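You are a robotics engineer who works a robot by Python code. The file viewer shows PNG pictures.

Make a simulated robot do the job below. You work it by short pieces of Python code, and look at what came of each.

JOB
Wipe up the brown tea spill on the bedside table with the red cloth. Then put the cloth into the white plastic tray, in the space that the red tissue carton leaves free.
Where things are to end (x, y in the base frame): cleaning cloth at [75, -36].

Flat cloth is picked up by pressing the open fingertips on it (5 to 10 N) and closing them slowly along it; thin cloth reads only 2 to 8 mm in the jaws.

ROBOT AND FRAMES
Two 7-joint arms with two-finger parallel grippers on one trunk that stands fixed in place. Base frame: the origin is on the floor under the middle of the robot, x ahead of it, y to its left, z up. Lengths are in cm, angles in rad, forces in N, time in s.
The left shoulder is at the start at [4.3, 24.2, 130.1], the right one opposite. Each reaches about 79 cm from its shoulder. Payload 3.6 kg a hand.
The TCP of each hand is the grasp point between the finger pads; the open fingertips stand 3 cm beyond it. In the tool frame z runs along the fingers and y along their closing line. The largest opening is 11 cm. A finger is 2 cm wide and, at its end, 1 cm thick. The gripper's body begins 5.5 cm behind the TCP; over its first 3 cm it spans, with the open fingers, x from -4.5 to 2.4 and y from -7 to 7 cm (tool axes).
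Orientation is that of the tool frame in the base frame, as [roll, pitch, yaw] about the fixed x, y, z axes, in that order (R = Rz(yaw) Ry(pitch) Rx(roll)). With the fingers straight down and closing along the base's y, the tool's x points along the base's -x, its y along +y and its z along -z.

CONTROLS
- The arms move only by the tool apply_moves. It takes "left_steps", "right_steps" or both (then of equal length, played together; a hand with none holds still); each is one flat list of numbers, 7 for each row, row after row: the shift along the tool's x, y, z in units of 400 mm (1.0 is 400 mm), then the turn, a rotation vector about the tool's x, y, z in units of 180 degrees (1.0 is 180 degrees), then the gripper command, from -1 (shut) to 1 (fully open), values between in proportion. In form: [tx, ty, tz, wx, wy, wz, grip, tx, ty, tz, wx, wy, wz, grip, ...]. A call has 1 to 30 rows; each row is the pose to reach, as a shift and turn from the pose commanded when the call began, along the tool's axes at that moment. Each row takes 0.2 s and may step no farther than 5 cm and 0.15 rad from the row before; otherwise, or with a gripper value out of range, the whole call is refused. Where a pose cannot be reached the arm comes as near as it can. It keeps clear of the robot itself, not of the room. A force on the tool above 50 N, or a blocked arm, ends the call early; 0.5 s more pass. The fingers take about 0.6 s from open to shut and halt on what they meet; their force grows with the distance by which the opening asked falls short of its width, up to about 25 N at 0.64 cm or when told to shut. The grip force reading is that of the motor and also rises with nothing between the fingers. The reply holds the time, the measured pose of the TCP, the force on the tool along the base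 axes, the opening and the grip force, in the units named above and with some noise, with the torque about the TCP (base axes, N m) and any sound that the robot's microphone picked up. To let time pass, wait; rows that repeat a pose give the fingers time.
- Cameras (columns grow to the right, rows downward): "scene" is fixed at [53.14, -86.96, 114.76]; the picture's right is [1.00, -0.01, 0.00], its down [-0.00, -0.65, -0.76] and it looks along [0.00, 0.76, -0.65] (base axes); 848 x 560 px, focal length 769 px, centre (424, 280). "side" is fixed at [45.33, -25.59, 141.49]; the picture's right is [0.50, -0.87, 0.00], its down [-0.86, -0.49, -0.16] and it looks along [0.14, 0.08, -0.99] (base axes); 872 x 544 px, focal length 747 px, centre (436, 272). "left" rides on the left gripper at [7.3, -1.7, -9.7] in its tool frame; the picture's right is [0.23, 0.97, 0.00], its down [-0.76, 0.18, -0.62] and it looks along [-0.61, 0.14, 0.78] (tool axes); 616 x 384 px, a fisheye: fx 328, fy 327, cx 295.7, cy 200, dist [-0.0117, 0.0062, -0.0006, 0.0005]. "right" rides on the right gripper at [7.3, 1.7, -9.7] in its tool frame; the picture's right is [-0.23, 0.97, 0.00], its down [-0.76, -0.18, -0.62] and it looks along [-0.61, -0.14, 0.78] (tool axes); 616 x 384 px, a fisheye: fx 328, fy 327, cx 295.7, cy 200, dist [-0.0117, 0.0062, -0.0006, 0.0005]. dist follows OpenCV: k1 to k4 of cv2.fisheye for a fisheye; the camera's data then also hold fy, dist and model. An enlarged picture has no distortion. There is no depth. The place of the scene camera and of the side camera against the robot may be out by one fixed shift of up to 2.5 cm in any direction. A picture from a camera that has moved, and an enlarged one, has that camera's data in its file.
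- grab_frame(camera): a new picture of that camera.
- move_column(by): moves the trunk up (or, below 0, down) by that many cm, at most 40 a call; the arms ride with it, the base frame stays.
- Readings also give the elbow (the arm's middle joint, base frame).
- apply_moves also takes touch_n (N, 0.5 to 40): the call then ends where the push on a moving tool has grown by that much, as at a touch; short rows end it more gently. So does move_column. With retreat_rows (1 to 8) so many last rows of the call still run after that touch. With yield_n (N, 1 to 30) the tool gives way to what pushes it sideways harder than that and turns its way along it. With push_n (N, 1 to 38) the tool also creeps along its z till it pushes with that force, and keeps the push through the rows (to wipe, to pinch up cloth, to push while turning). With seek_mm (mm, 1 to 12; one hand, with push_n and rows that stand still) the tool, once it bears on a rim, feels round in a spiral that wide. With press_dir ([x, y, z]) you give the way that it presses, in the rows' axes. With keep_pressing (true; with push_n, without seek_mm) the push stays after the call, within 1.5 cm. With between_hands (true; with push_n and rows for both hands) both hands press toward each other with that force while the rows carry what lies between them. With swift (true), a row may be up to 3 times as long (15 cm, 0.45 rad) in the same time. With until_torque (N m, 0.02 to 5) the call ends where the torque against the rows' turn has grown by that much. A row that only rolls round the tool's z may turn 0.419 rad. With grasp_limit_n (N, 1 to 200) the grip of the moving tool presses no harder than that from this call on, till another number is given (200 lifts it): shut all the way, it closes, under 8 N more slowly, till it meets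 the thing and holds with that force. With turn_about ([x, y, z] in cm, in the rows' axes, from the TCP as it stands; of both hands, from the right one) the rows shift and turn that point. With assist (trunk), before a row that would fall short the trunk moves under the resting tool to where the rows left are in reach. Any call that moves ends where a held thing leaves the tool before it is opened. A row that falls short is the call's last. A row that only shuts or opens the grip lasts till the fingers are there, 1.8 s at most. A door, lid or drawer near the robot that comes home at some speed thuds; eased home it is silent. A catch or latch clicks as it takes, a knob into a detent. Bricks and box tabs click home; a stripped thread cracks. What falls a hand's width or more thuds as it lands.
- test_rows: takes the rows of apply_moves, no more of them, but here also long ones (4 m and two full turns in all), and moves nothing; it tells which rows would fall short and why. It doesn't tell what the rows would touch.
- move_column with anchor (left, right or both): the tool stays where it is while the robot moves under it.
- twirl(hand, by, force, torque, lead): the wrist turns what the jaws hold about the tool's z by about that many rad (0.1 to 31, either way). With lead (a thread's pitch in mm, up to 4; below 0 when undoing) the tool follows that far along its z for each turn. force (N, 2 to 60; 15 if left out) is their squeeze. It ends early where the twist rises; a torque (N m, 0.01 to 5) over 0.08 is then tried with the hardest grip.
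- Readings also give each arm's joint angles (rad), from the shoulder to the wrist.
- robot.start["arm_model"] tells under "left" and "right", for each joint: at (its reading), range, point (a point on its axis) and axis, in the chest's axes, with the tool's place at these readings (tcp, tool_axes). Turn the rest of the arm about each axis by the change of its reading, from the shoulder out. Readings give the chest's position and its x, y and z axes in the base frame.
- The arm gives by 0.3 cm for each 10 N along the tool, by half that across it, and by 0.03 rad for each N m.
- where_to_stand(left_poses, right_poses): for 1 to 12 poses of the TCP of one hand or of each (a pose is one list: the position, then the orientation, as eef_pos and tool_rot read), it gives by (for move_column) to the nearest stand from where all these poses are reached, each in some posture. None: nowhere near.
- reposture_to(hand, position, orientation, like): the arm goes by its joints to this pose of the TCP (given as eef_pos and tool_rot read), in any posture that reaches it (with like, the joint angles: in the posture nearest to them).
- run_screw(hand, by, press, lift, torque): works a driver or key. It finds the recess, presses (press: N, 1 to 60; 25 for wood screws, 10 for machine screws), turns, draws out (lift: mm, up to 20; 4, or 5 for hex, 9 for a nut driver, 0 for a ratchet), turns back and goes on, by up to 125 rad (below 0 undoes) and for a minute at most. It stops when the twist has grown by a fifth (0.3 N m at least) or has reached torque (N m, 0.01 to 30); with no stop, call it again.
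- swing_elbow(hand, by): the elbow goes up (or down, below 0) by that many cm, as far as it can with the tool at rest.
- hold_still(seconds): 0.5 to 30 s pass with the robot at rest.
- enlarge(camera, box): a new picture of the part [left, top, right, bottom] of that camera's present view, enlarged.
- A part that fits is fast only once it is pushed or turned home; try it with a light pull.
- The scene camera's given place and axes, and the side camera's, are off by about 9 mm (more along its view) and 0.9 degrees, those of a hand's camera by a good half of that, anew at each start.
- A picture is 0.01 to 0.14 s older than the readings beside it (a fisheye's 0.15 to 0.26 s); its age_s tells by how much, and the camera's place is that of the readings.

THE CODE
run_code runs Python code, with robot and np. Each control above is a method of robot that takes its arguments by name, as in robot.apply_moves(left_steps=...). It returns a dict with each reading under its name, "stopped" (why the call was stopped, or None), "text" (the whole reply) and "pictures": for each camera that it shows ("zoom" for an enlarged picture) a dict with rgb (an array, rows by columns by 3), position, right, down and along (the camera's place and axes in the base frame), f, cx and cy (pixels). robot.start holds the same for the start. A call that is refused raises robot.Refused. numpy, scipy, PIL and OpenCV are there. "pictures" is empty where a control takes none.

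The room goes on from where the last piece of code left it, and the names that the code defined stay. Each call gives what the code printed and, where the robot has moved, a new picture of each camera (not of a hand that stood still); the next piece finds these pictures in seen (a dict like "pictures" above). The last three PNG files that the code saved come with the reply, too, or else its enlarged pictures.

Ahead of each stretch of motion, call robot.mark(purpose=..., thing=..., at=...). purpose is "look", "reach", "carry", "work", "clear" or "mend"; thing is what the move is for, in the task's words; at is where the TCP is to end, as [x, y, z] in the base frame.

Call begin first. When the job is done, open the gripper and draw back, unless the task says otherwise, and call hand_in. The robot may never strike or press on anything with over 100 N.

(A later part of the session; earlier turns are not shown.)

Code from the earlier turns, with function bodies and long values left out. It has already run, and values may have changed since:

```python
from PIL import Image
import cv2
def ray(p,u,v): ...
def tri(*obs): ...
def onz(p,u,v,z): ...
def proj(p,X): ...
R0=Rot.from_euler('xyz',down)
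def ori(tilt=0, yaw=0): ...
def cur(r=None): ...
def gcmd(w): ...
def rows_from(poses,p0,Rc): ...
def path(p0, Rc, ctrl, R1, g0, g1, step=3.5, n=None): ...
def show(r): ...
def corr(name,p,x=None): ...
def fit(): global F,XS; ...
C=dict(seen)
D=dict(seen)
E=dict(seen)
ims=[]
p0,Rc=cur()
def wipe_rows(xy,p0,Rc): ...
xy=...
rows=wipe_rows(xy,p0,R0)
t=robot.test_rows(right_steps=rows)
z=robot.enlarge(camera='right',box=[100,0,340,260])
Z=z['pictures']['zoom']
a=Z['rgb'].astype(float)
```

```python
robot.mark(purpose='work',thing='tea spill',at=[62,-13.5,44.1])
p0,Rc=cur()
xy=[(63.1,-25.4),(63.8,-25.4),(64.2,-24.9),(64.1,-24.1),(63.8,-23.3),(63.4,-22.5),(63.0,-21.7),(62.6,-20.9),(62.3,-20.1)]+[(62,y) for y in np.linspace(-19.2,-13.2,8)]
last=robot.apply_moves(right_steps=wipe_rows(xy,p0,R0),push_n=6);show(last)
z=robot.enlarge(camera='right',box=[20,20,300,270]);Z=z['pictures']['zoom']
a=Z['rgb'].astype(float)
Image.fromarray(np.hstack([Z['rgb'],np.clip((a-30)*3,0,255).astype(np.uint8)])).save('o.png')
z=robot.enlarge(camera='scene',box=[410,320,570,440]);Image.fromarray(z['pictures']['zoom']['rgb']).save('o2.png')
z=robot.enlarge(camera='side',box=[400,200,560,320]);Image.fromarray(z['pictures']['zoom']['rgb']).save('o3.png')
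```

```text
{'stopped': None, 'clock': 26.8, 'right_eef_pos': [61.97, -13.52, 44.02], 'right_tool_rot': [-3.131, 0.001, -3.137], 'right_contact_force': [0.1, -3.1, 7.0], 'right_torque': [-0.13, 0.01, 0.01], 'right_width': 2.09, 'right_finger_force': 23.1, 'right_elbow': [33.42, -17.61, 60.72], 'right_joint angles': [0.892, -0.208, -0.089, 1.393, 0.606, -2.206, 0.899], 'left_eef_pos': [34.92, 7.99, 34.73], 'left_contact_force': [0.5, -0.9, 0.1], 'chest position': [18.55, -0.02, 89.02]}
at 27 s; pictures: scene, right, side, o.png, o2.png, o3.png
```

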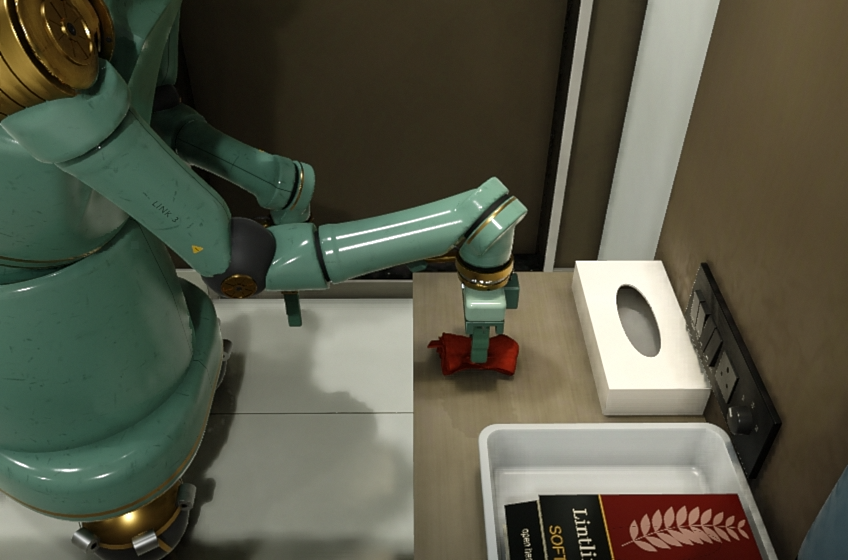

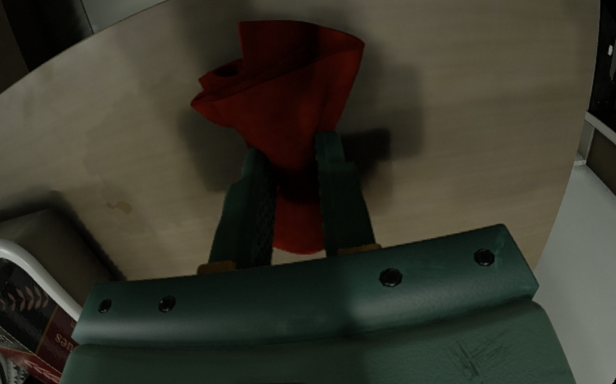

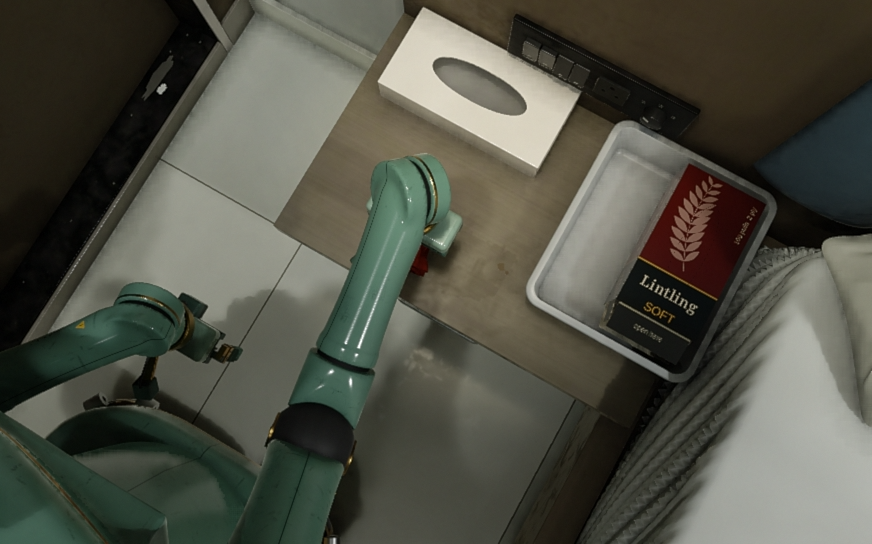

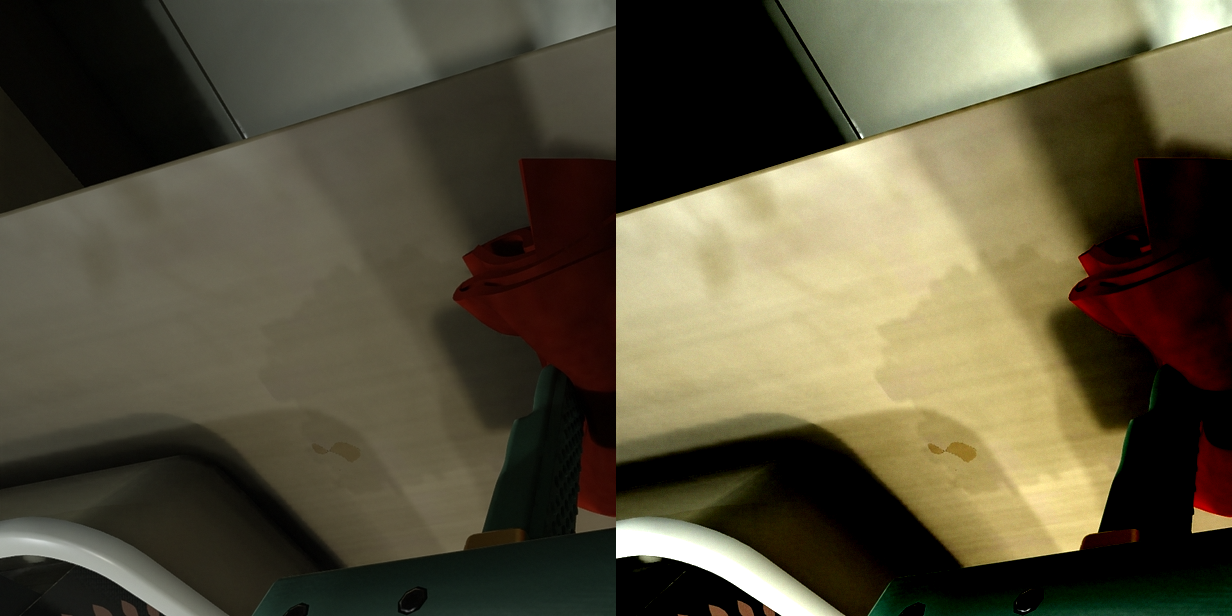

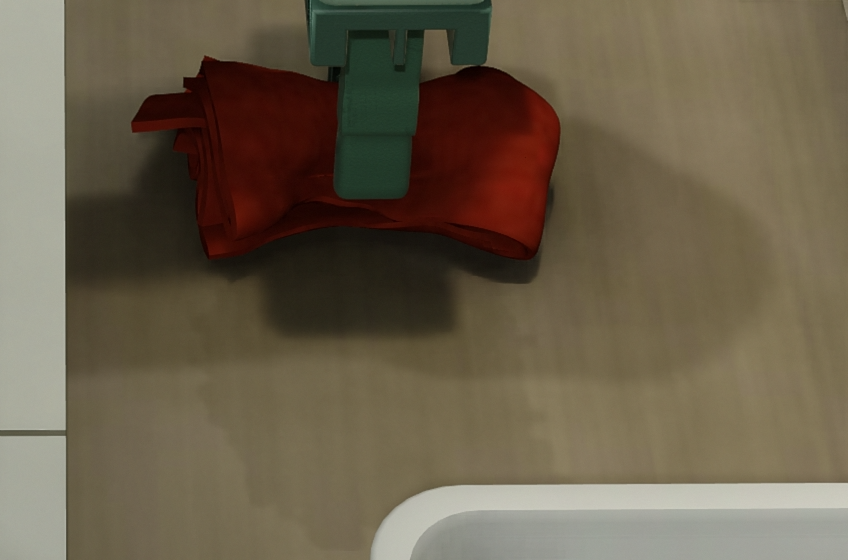

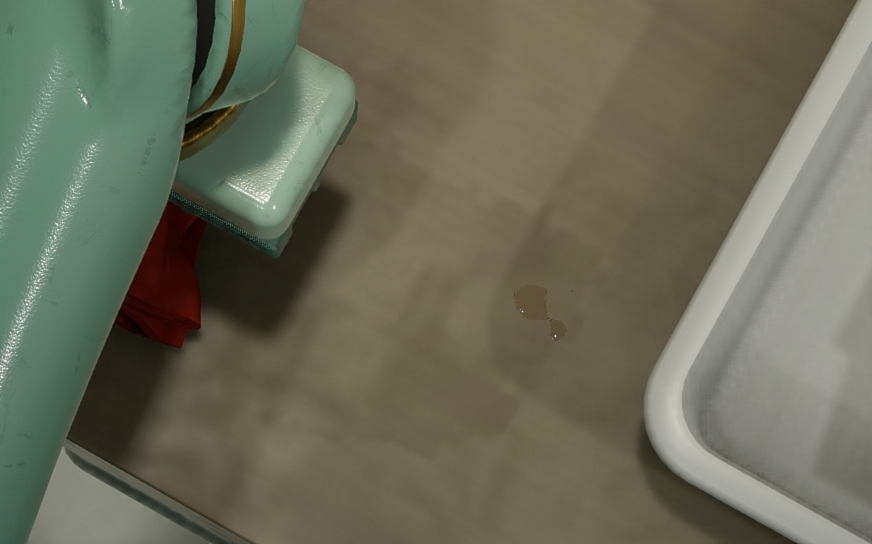

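```python
G=dict(seen);Zs=corr('side',z['pictures']['zoom'])
for uv in[(531,302),(557,328),(572,291),(600,255),(510,425),(420,445)]: print(uv,onz(Zs,*uv,39.74))
Hc=corr('right',G['right'])
for uv in[(124,207),(109,205)]: print('hand',onz(Hc,*uv,39.74))
p0,Rc=cur()
for cam in (G['right'],Hc):
  for uv in[(248,151),(241,181),(228,186),(218,225),(209,262),(197,268),(340,135),(345,161),(356,165),(376,243)]:
    o,d=ray(cam,*uv);o=Rc.inv().apply(o-p0);d=Rc.inv().apply(d);print(uv,np.round(o+d*(1-o[0])/d[0],2))
```

```text
(531, 302) [ 63.91 -25.62  39.74]
(557, 328) [ 63.59 -26.69  39.74]
(572, 291) [ 64.82 -26.54  39.74]
(600, 255) [ 66.23 -26.75  39.74]
(510, 425) [ 60.27 -26.89  39.74]
(420, 445) [ 58.39 -24.81  39.74]
hand [ 63.95 -25.56  39.74]
hand [ 63.54 -26.67  39.74]
(248, 151) [ 1.   -1.74  1.84]
(241, 181) [ 1.   -1.74 -0.32]
(228, 186) [ 1.   -2.22 -0.47]
(218, 225) [ 1.   -2.21 -2.53]
(209, 262) [ 1.   -2.2  -4.05]
(197, 268) [ 1.   -2.55 -4.23]
(340, 135) [1.   2.06 1.6 ]
(345, 161) [ 1.    2.01 -0.34]
(356, 165) [ 1.    2.34 -0.7 ]
(376, 243) [ 1.    2.33 -4.3 ]
(248, 151) [ 1.   -1.97  2.28]
(241, 181) [ 1.   -1.96 -0.07]
(228, 186) [ 1.   -2.48 -0.24]
(218, 225) [ 1.   -2.45 -2.48]
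(209, 262) [ 1.   -2.44 -4.14]
(197, 268) [ 1.   -2.81 -4.33]
(340, 135) [1.   2.17 2.03]
(345, 161) [ 1.    2.12 -0.08]
(356, 165) [ 1.    2.48 -0.48]
(376, 243) [ 1.    2.48 -4.39]
at 27 s; pictures: none, as the robot has not moved
```

```python
from scipy.interpolate import PchipInterpolator
def spline(W,ds):
    W=np.array(W,float);L=np.r_[0,np.cumsum(np.linalg.norm(np.diff(W,axis=0),axis=1))]
    f=PchipInterpolator(L,W);out=[];s=0
    while s<L[-1]-1e-6:
        s=min(L[-1],s+ds(f(s)));out.append(f(s))
    return out
robot.mark(purpose='work',thing='tea spill',at=[66,-18.5,44.0])
p0,Rc=cur()
xy=spline([p0[:2],(60.9,-17),(60.3,-22),(60.7,-25.2),(62,-26.4),(65.6,-26.4),(66.9,-25.2),(66.8,-21.5),(66,-18.5)],lambda p:0.75 if p[1]<-24.5 else 1.4)
print(len(xy))
last=robot.apply_moves(right_steps=wipe_rows(xy,p0,R0),push_n=6);show(last)
z=robot.enlarge(camera='right',box=[20,0,300,250]);Z=z['pictures']['zoom']
a=Z['rgb'].astype(float)
Image.fromarray(np.hstack([Z['rgb'],np.clip((a-20)*3,0,255).astype(np.uint8)])).save('o.png')
z=robot.enlarge(camera='scene',box=[410,320,570,440]);Image.fromarray(z['pictures']['zoom']['rgb']).save('o2.png')
z=robot.enlarge(camera='side',box=[400,200,560,320]);Image.fromarray(z['pictures']['zoom']['rgb']).save('o3.png')
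```

```text
25
{'stopped': None, 'clock': 32.6, 'right_eef_pos': [66.07, -18.52, 44.26], 'right_tool_rot': [-3.133, 0.005, -3.138], 'right_contact_force': [1.1, -3.5, 6.1], 'right_torque': [-0.06, -0.04, 0.04], 'right_width': 2.04, 'right_finger_force': 22.7, 'right_elbow': [37.42, -20.03, 62.2], 'right_joint angles': [1.021, -0.124, -0.012, 1.227, 0.614, -2.119, 0.777], 'left_eef_pos': [34.92, 7.99, 34.73], 'left_contact_force': [0.2, -0.5, -0.4], 'chest position': [18.56, -0.01, 89.02]}
at 33 s; pictures: scene, right, side, o.png, o2.png, o3.png
```

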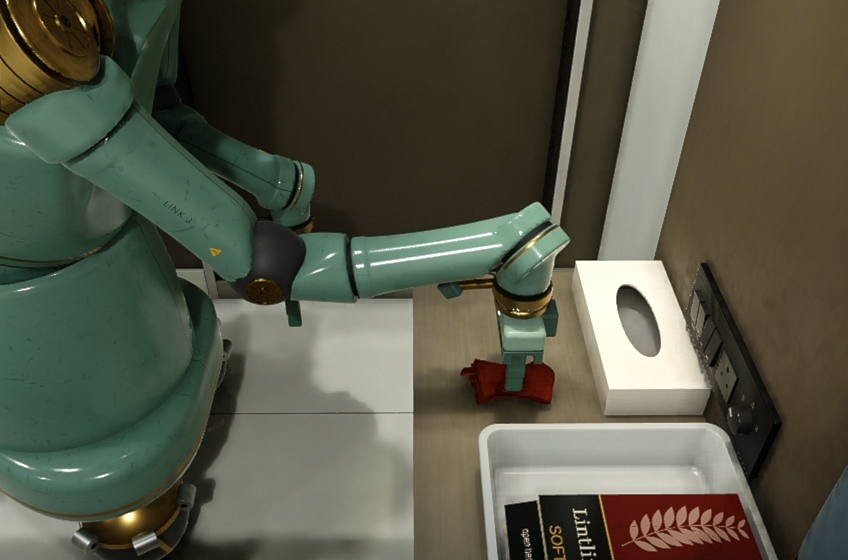

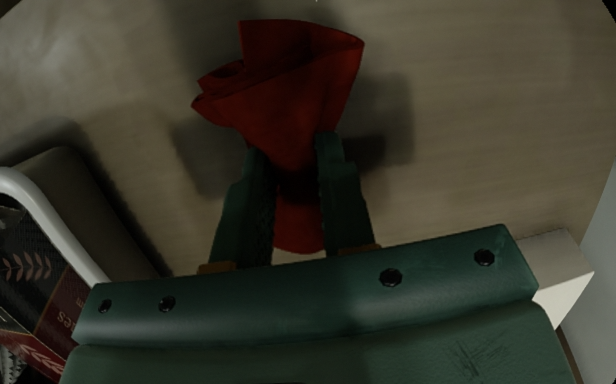

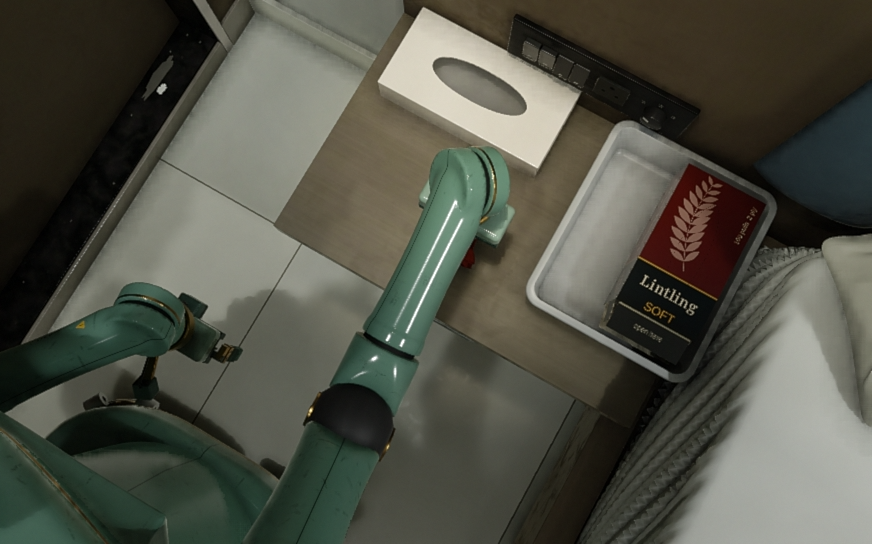

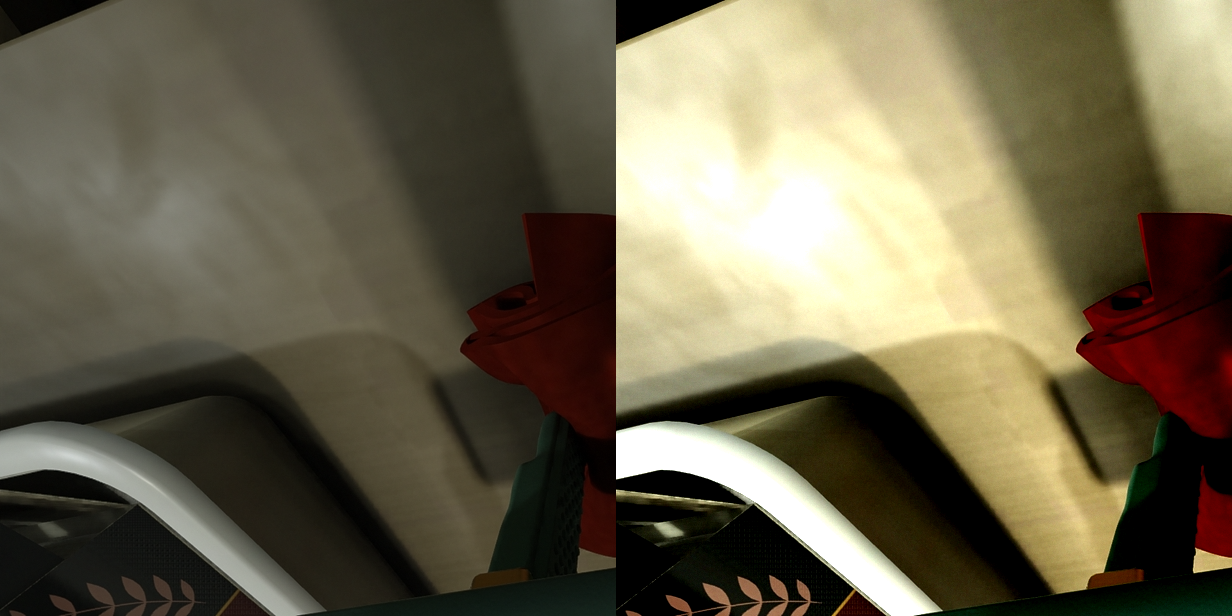

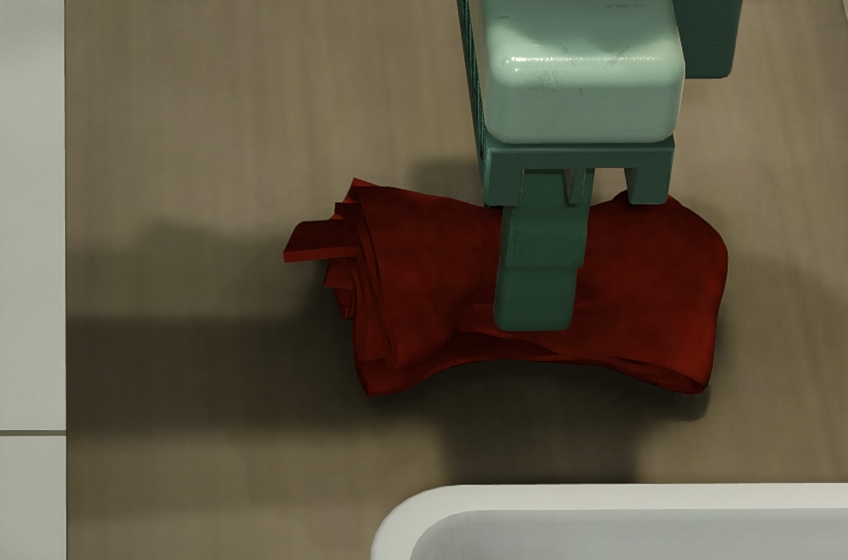

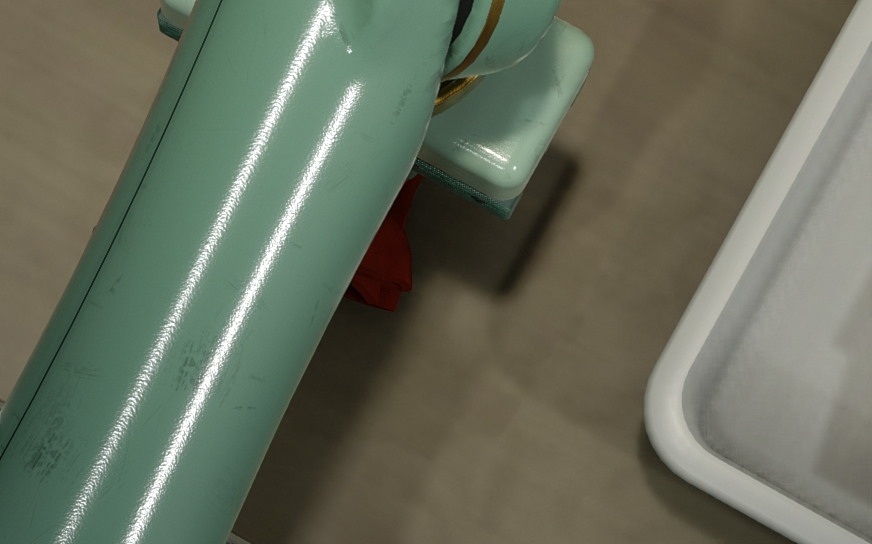

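```python
p0,Rc=cur()
for t in (0,0.1,0.15,0.2,0.25,0.3):
    a=path(p0,Rc,[[66,-18.5,57],[69,-24,57],[74.6,-35.8,55]],ori(t),-1,-1)
    b=path(a[-1][0],ori(t),[[74.6,-35.8,43.8]],ori(t),-1,-1)
    print(t,len(a),len(b),robot.test_rows(right_steps=rows_from(a+b,p0,Rc))['text'])
```

```text
0 11 5 right hand would fall short: row 16 (row 16: the arm is stretched; short by 1.8 cm and 0.0 rad; no clear posture reaches the last pose from here; it does with the tool turned by [0.0, -0.524, 0.0] rad about the base axes; with assist the robot looks for a place from which the rows are in reach)
0.1 11 5 every row is in reach
0.15 11 5 every row is in reach
0.2 11 5 every row is in reach
0.25 11 5 every row is in reach
0.3 11 5 every row is in reach
at 33 s; pictures: scene, side
```

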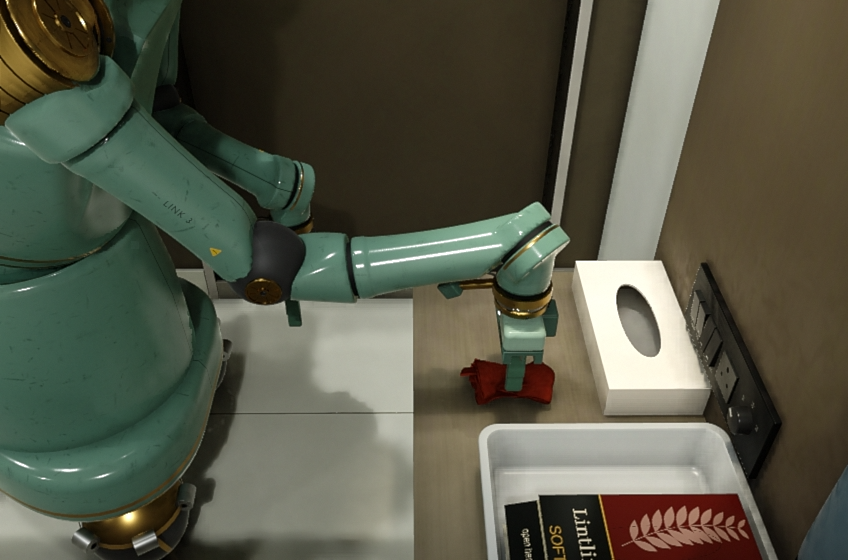

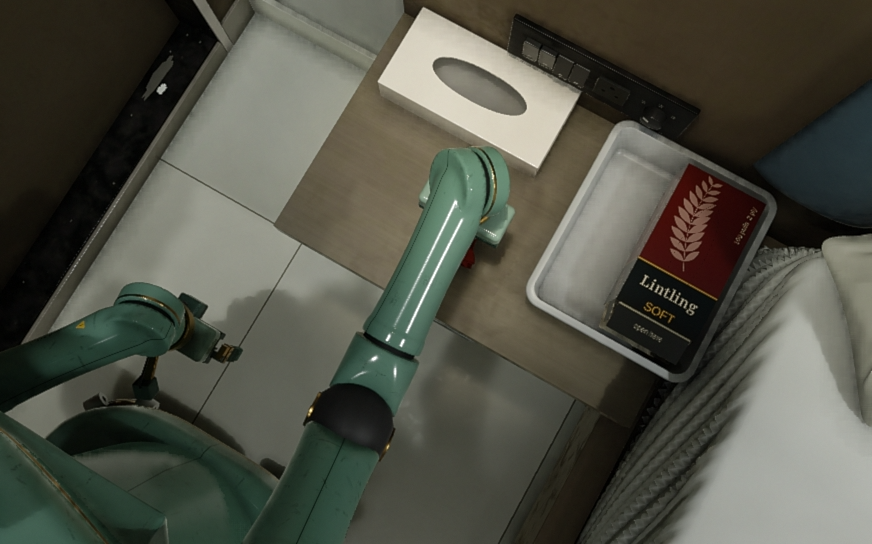

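```python
robot.mark(purpose='carry',thing='red cloth',at=[74.7,-35.8,45])
RT=ori(0.17)
a=path(p0,Rc,[[66,-18.5,57],[69,-24,57],[74.7,-35.8,55]],RT,-1,-1,step=3)
last=robot.apply_moves(right_steps=rows_from(a,p0,Rc));show(last)
z=robot.enlarge(camera='scene',box=[410,300,710,520]);Image.fromarray(z['pictures']['zoom']['rgb']).save('o2.png')
z=robot.enlarge(camera='side',box=[380,180,560,320]);Image.fromarray(z['pictures']['zoom']['rgb']).save('o3.png')
```

```text
{'stopped': None, 'clock': 35.9, 'right_eef_pos': [74.47, -35.52, 54.42], 'right_tool_rot': [3.137, 0.166, -3.139], 'right_contact_force': [0.4, 0.9, 0.4], 'right_torque': [0.07, 0.02, 0.04], 'right_width': 2.03, 'right_finger_force': 23.1, 'right_elbow': [43.83, -29.35, 68.16], 'right_joint angles': [1.307, 0.152, 0.164, 1.072, 0.747, -2.089, 0.494], 'left_eef_pos': [34.93, 7.99, 34.71], 'left_contact_force': [-0.4, 0.6, -0.1], 'chest position': [18.56, -0.02, 89.09]}
at 36 s; pictures: scene, right, side, o2.png, o3.png
```

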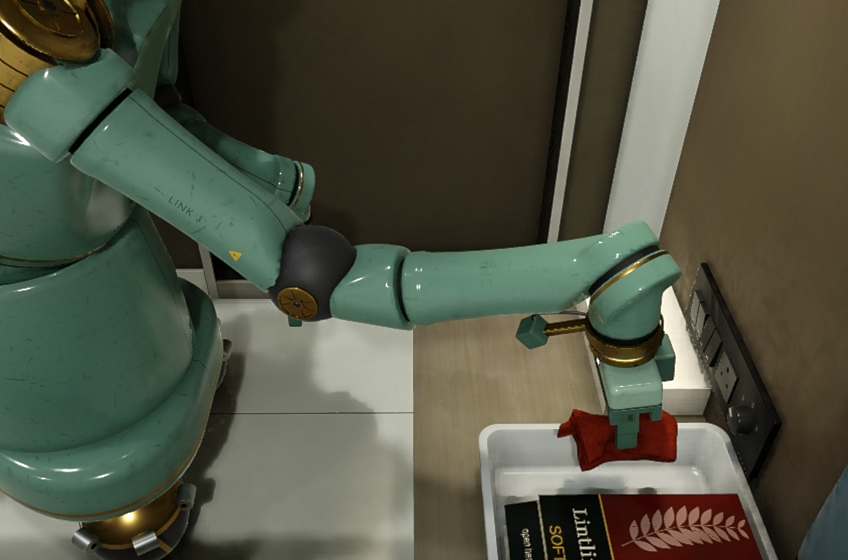

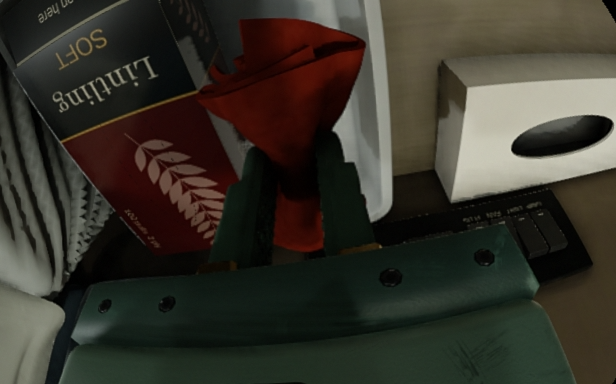

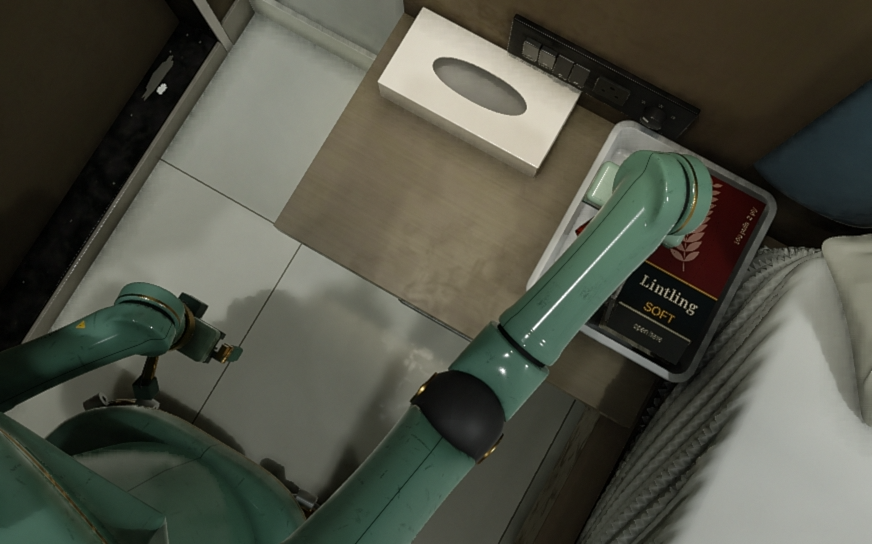

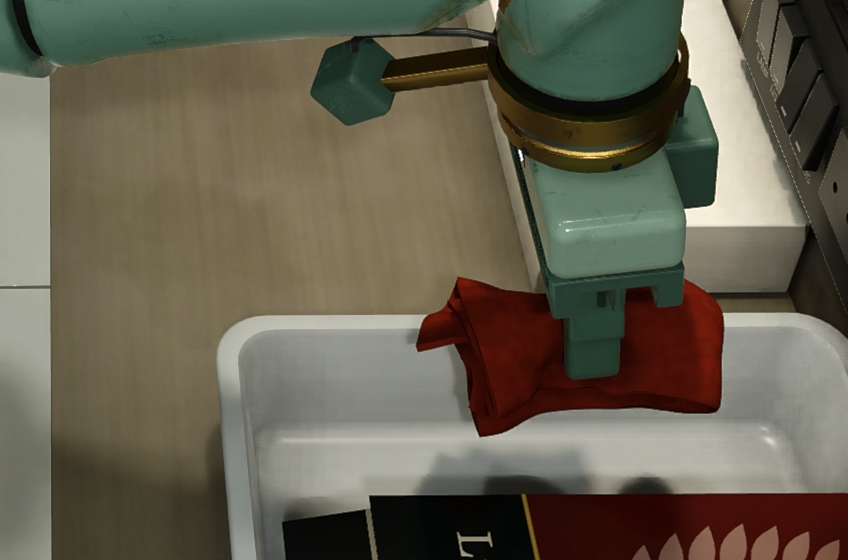

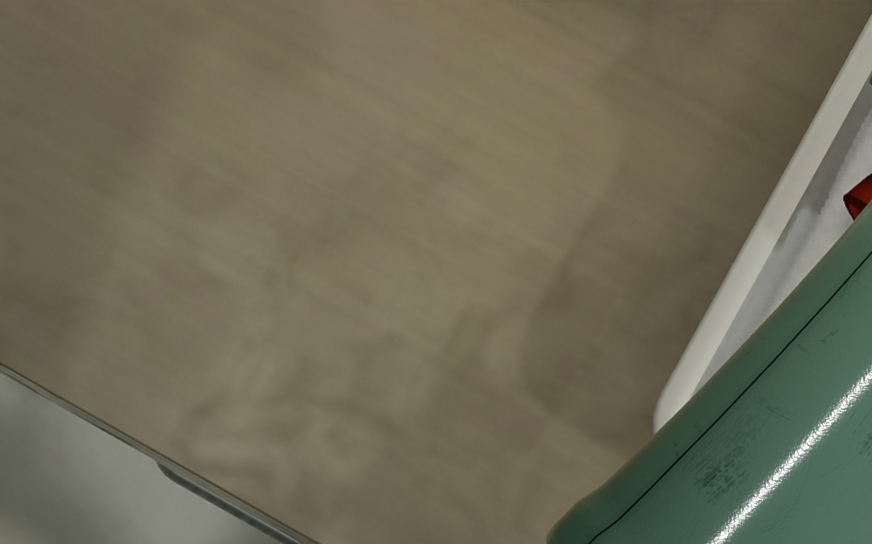

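```python
Hc=corr('right',seen['right'])
ce=onz(Hc,197,92,47.5);ri=onz(Hc,375,110,46.1);print('carton edge',ce,'rim inner',ri,'outer',onz(Hc,389,110,46.1))
if abs(ce[1]+40.4)<0.7 and abs(ri[1]+30.8)<0.7:
    p0,Rc=cur()
    poses=[([74.7,-35.75,z],RT,-1) for z in list(np.arange(53.5,45.4,-1.0))+[45.0,44.6,44.2]]
    last=robot.apply_moves(right_steps=rows_from(poses,p0,Rc),touch_n=3);show(last)
    z=robot.enlarge(camera='scene',box=[470,380,740,560])
```

```text
carton edge [ 72.27 -40.34  47.5 ] rim inner [ 76.86 -30.73  46.1 ] outer [ 77.03 -29.82  46.1 ]
{'stopped': "stopped in row 12 (right hand): the force on the tool changed by as much as was asked; the commanded pose now lies on the row's line, as far along as the tool got", 'clock': 40.8, 'right_eef_pos': [74.78, -35.96, 44.91], 'right_tool_rot': [-3.14, 0.17, 3.137], 'right_contact_force': [-0.6, 1.0, 1.7], 'right_torque': [0.0, 0.04, 0.02], 'right_width': 2.03, 'right_finger_force': 23.1, 'right_elbow': [43.32, -30.56, 68.06], 'right_joint angles': [1.304, 0.204, 0.033, 0.733, 0.627, -1.606, 0.305], 'left_eef_pos': [34.93, 8.0, 34.71], 'left_contact_force': [0.7, -0.1, 0.7], 'chest position': [18.54, -0.01, 89.09]}
at 41 s; pictures: scene, right, side, 115_zoom.png
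```

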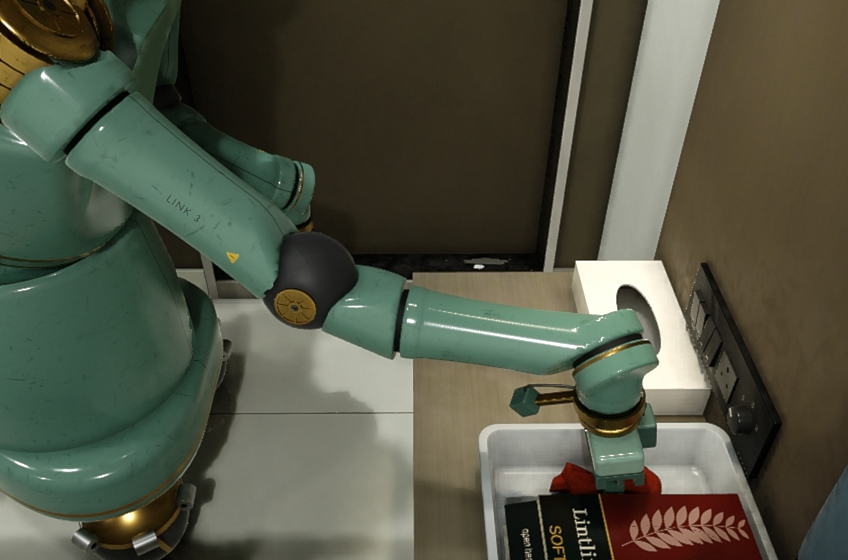

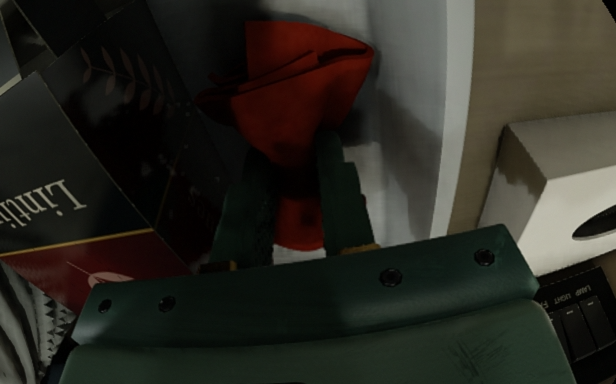

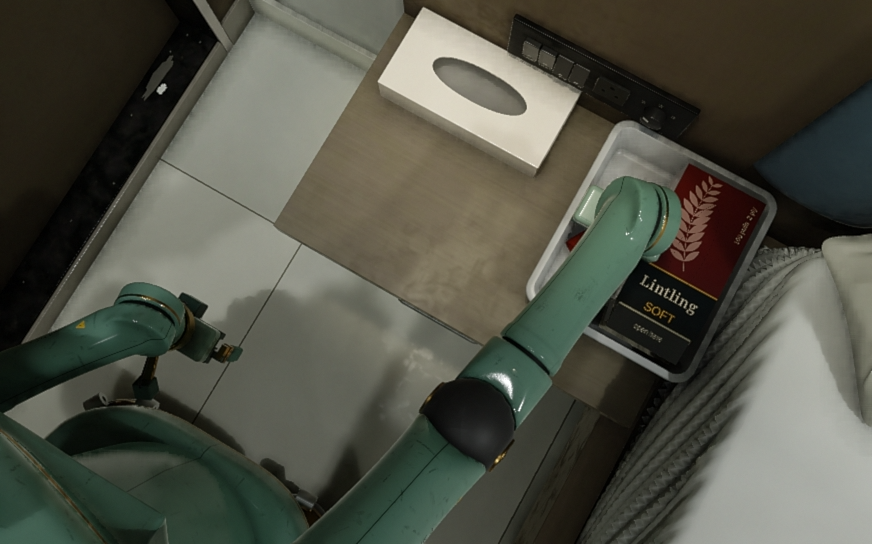

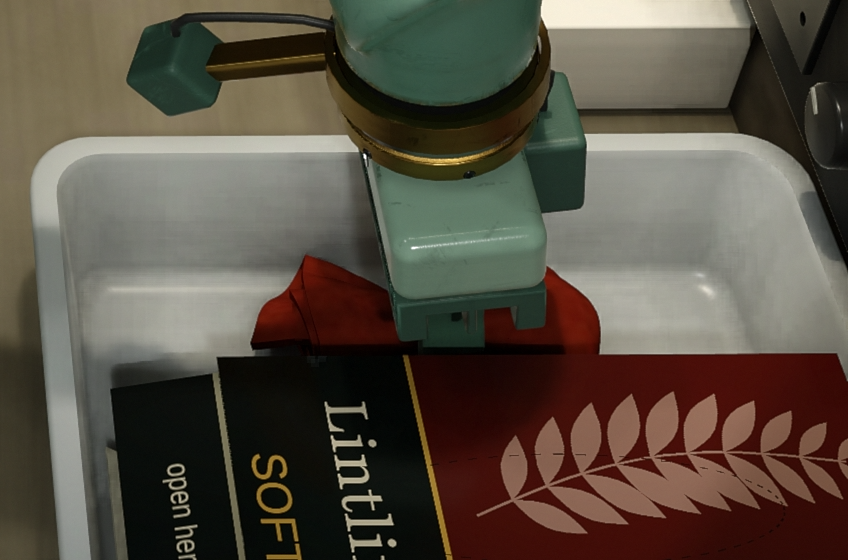

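```python
robot.mark(purpose='clear',thing='red cloth',at=[73.6,-35.6,55])
p0,Rc=cur()
poses=[([74.78,-35.9,45.0],RT,gcmd(2.8)),([74.78,-35.8,45.1],RT,gcmd(3.8)),([74.78,-35.7,45.3],RT,gcmd(4.8)),([74.75,-35.65,45.7],RT,gcmd(5.1)),([74.7,-35.6,46.5],RT,gcmd(5.1)),([74.6,-35.6,47.8],RT,gcmd(5.1)),([74.4,-35.6,49.6],RT,gcmd(5.1)),([74.1,-35.6,51.7],RT,gcmd(5.1)),([73.8,-35.6,53.7],RT,gcmd(5.1)),([73.6,-35.6,55],RT,gcmd(5.1))]
last=robot.apply_moves(right_steps=rows_from(poses,p0,Rc));show(last)
z=robot.enlarge(camera='scene',box=[470,380,740,560])
```

```text
{'stopped': None, 'clock': 43.3, 'right_eef_pos': [73.49, -35.52, 54.9], 'right_tool_rot': [3.135, 0.172, 3.136], 'right_contact_force': [0.2, -1.4, -1.2], 'right_torque': [-0.02, -0.03, 0.01], 'right_width': 5.04, 'right_finger_force': 0.1, 'right_elbow': [42.72, -28.76, 66.89], 'right_joint angles': [1.271, 0.131, 0.201, 1.157, 0.756, -2.155, 0.517], 'left_eef_pos': [34.93, 7.98, 34.71], 'left_contact_force': [-0.2, -0.5, -0.9], 'chest position': [18.56, -0.02, 89.09]}
at 43 s; pictures: scene, right, side, 118_zoom.png
```

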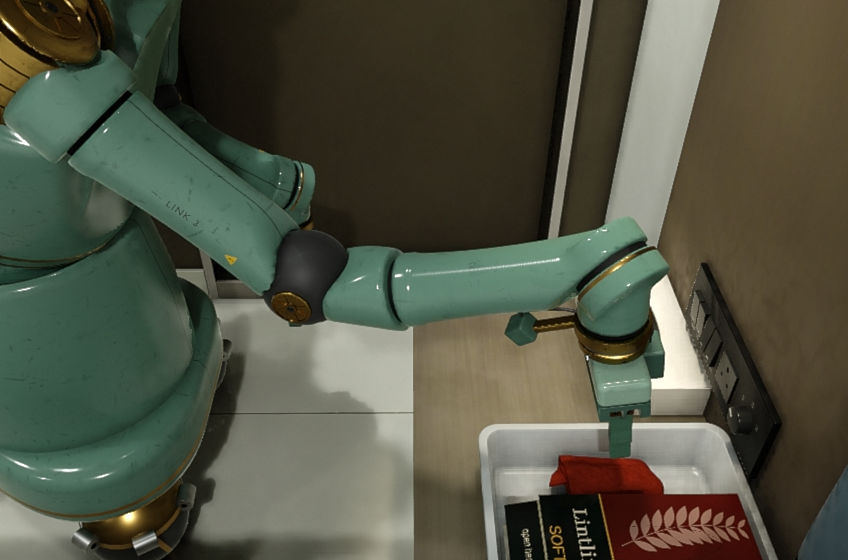

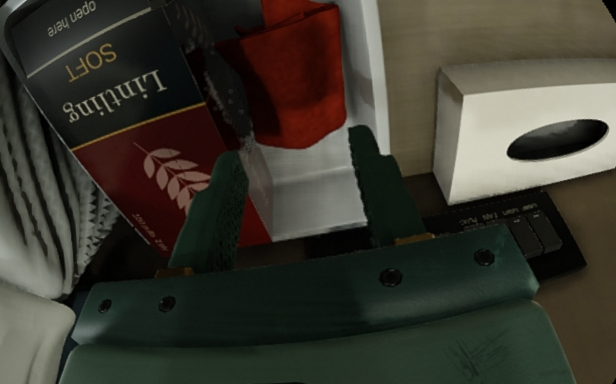

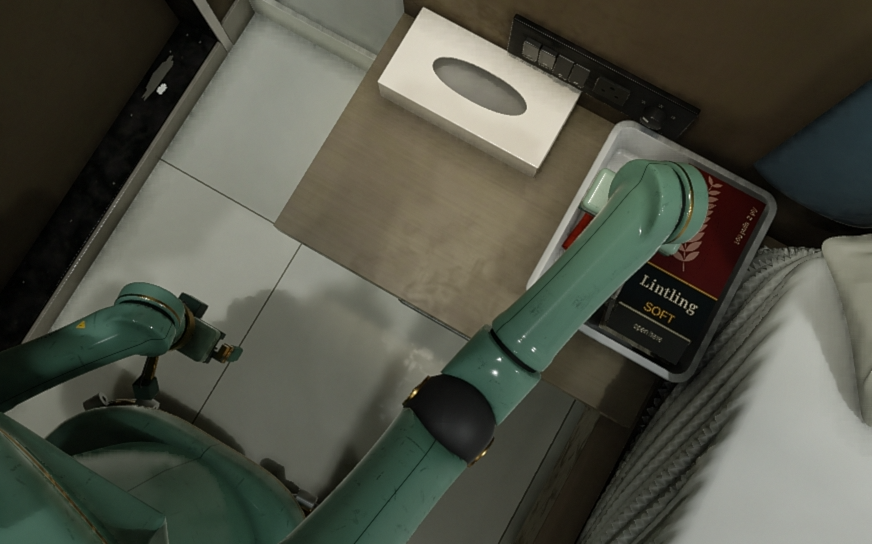

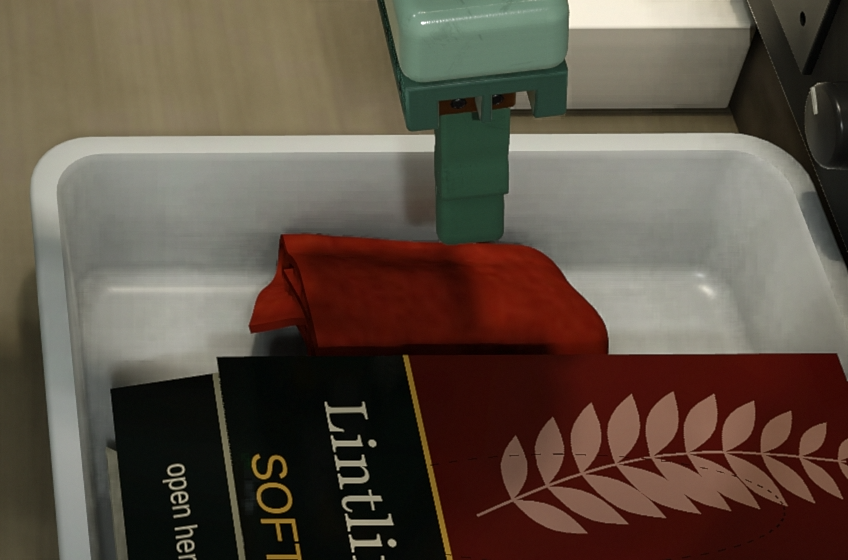

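```python
Hc=corr('right',seen['right'])
cs=np.array([onz(Hc,*uv,42) for uv in[(215,43),(338,6),(344,125),(255,140)]]);print(cs,cs.mean(0))
p0,Rc=cur()
tgt=[58,-37,59]
rows=rows_from(path(p0,Rc,[[69,-36,58.5],tgt],ori(0.4),gcmd(5.1),1),p0,Rc)
t=robot.test_rows(right_steps=rows);print(t['text'])
if 'every row is in reach' in t['text']:
    robot.mark(purpose='clear',thing='red cloth',at=tgt)
    last=robot.apply_moves(right_steps=rows);show(last)
    z=robot.enlarge(camera='side',box=[380,110,720,330])
    z=robot.enlarge(camera='right',box=[330,20,616,260])
```

```text
[[ 70.66 -40.08  42.  ]
 [ 70.2  -31.41  42.  ]
 [ 80.11 -32.56  42.  ]
 [ 79.73 -40.01  42.  ]] [ 75.175 -36.015  42.   ]
every row is in reach
{'stopped': None, 'clock': 45.1, 'right_eef_pos': [57.95, -37.08, 58.99], 'right_tool_rot': [-3.135, 0.402, -3.138], 'right_contact_force': [0.2, 0.0, 0.2], 'right_torque': [0.03, -0.03, -0.03], 'right_width': 10.98, 'right_finger_force': 0.1, 'right_elbow': [32.28, -22.7, 59.15], 'right_joint angles': [0.855, -0.089, 0.525, 2.098, 1.028, -2.608, 0.52], 'left_eef_pos': [34.93, 7.99, 34.71], 'left_contact_force': [-0.1, 0.5, -0.1], 'chest position': [18.56, -0.02, 89.08]}
at 45 s; pictures: scene, right, side, 122_zoom.png, 123_zoom.png
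```

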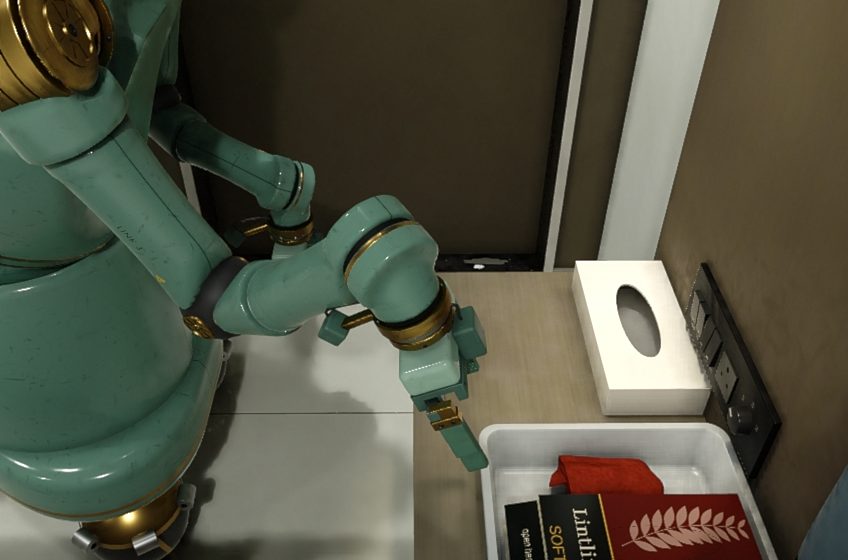

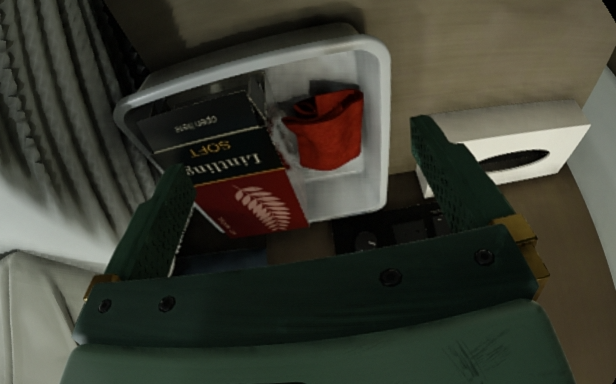

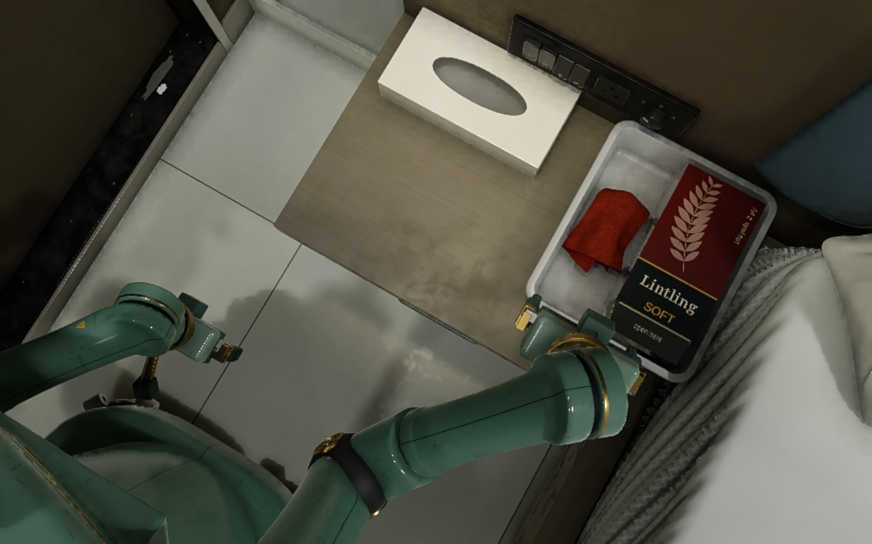

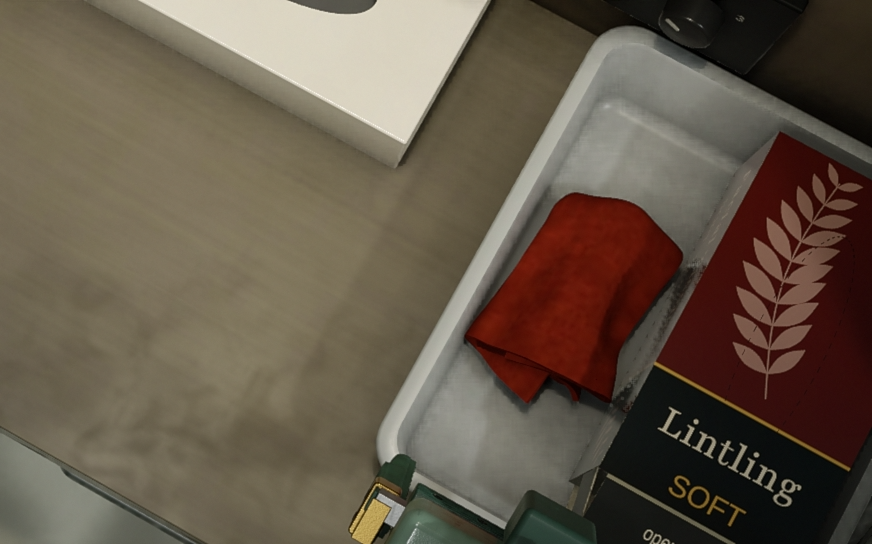

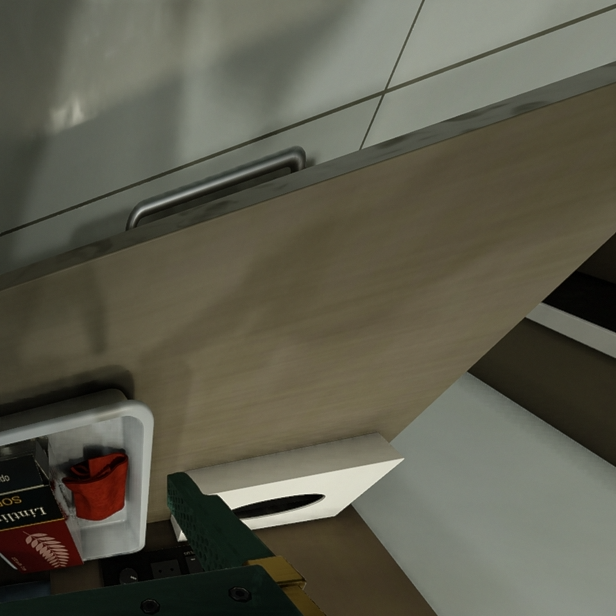

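Request:
hand_in()

```text
Handed in.
```

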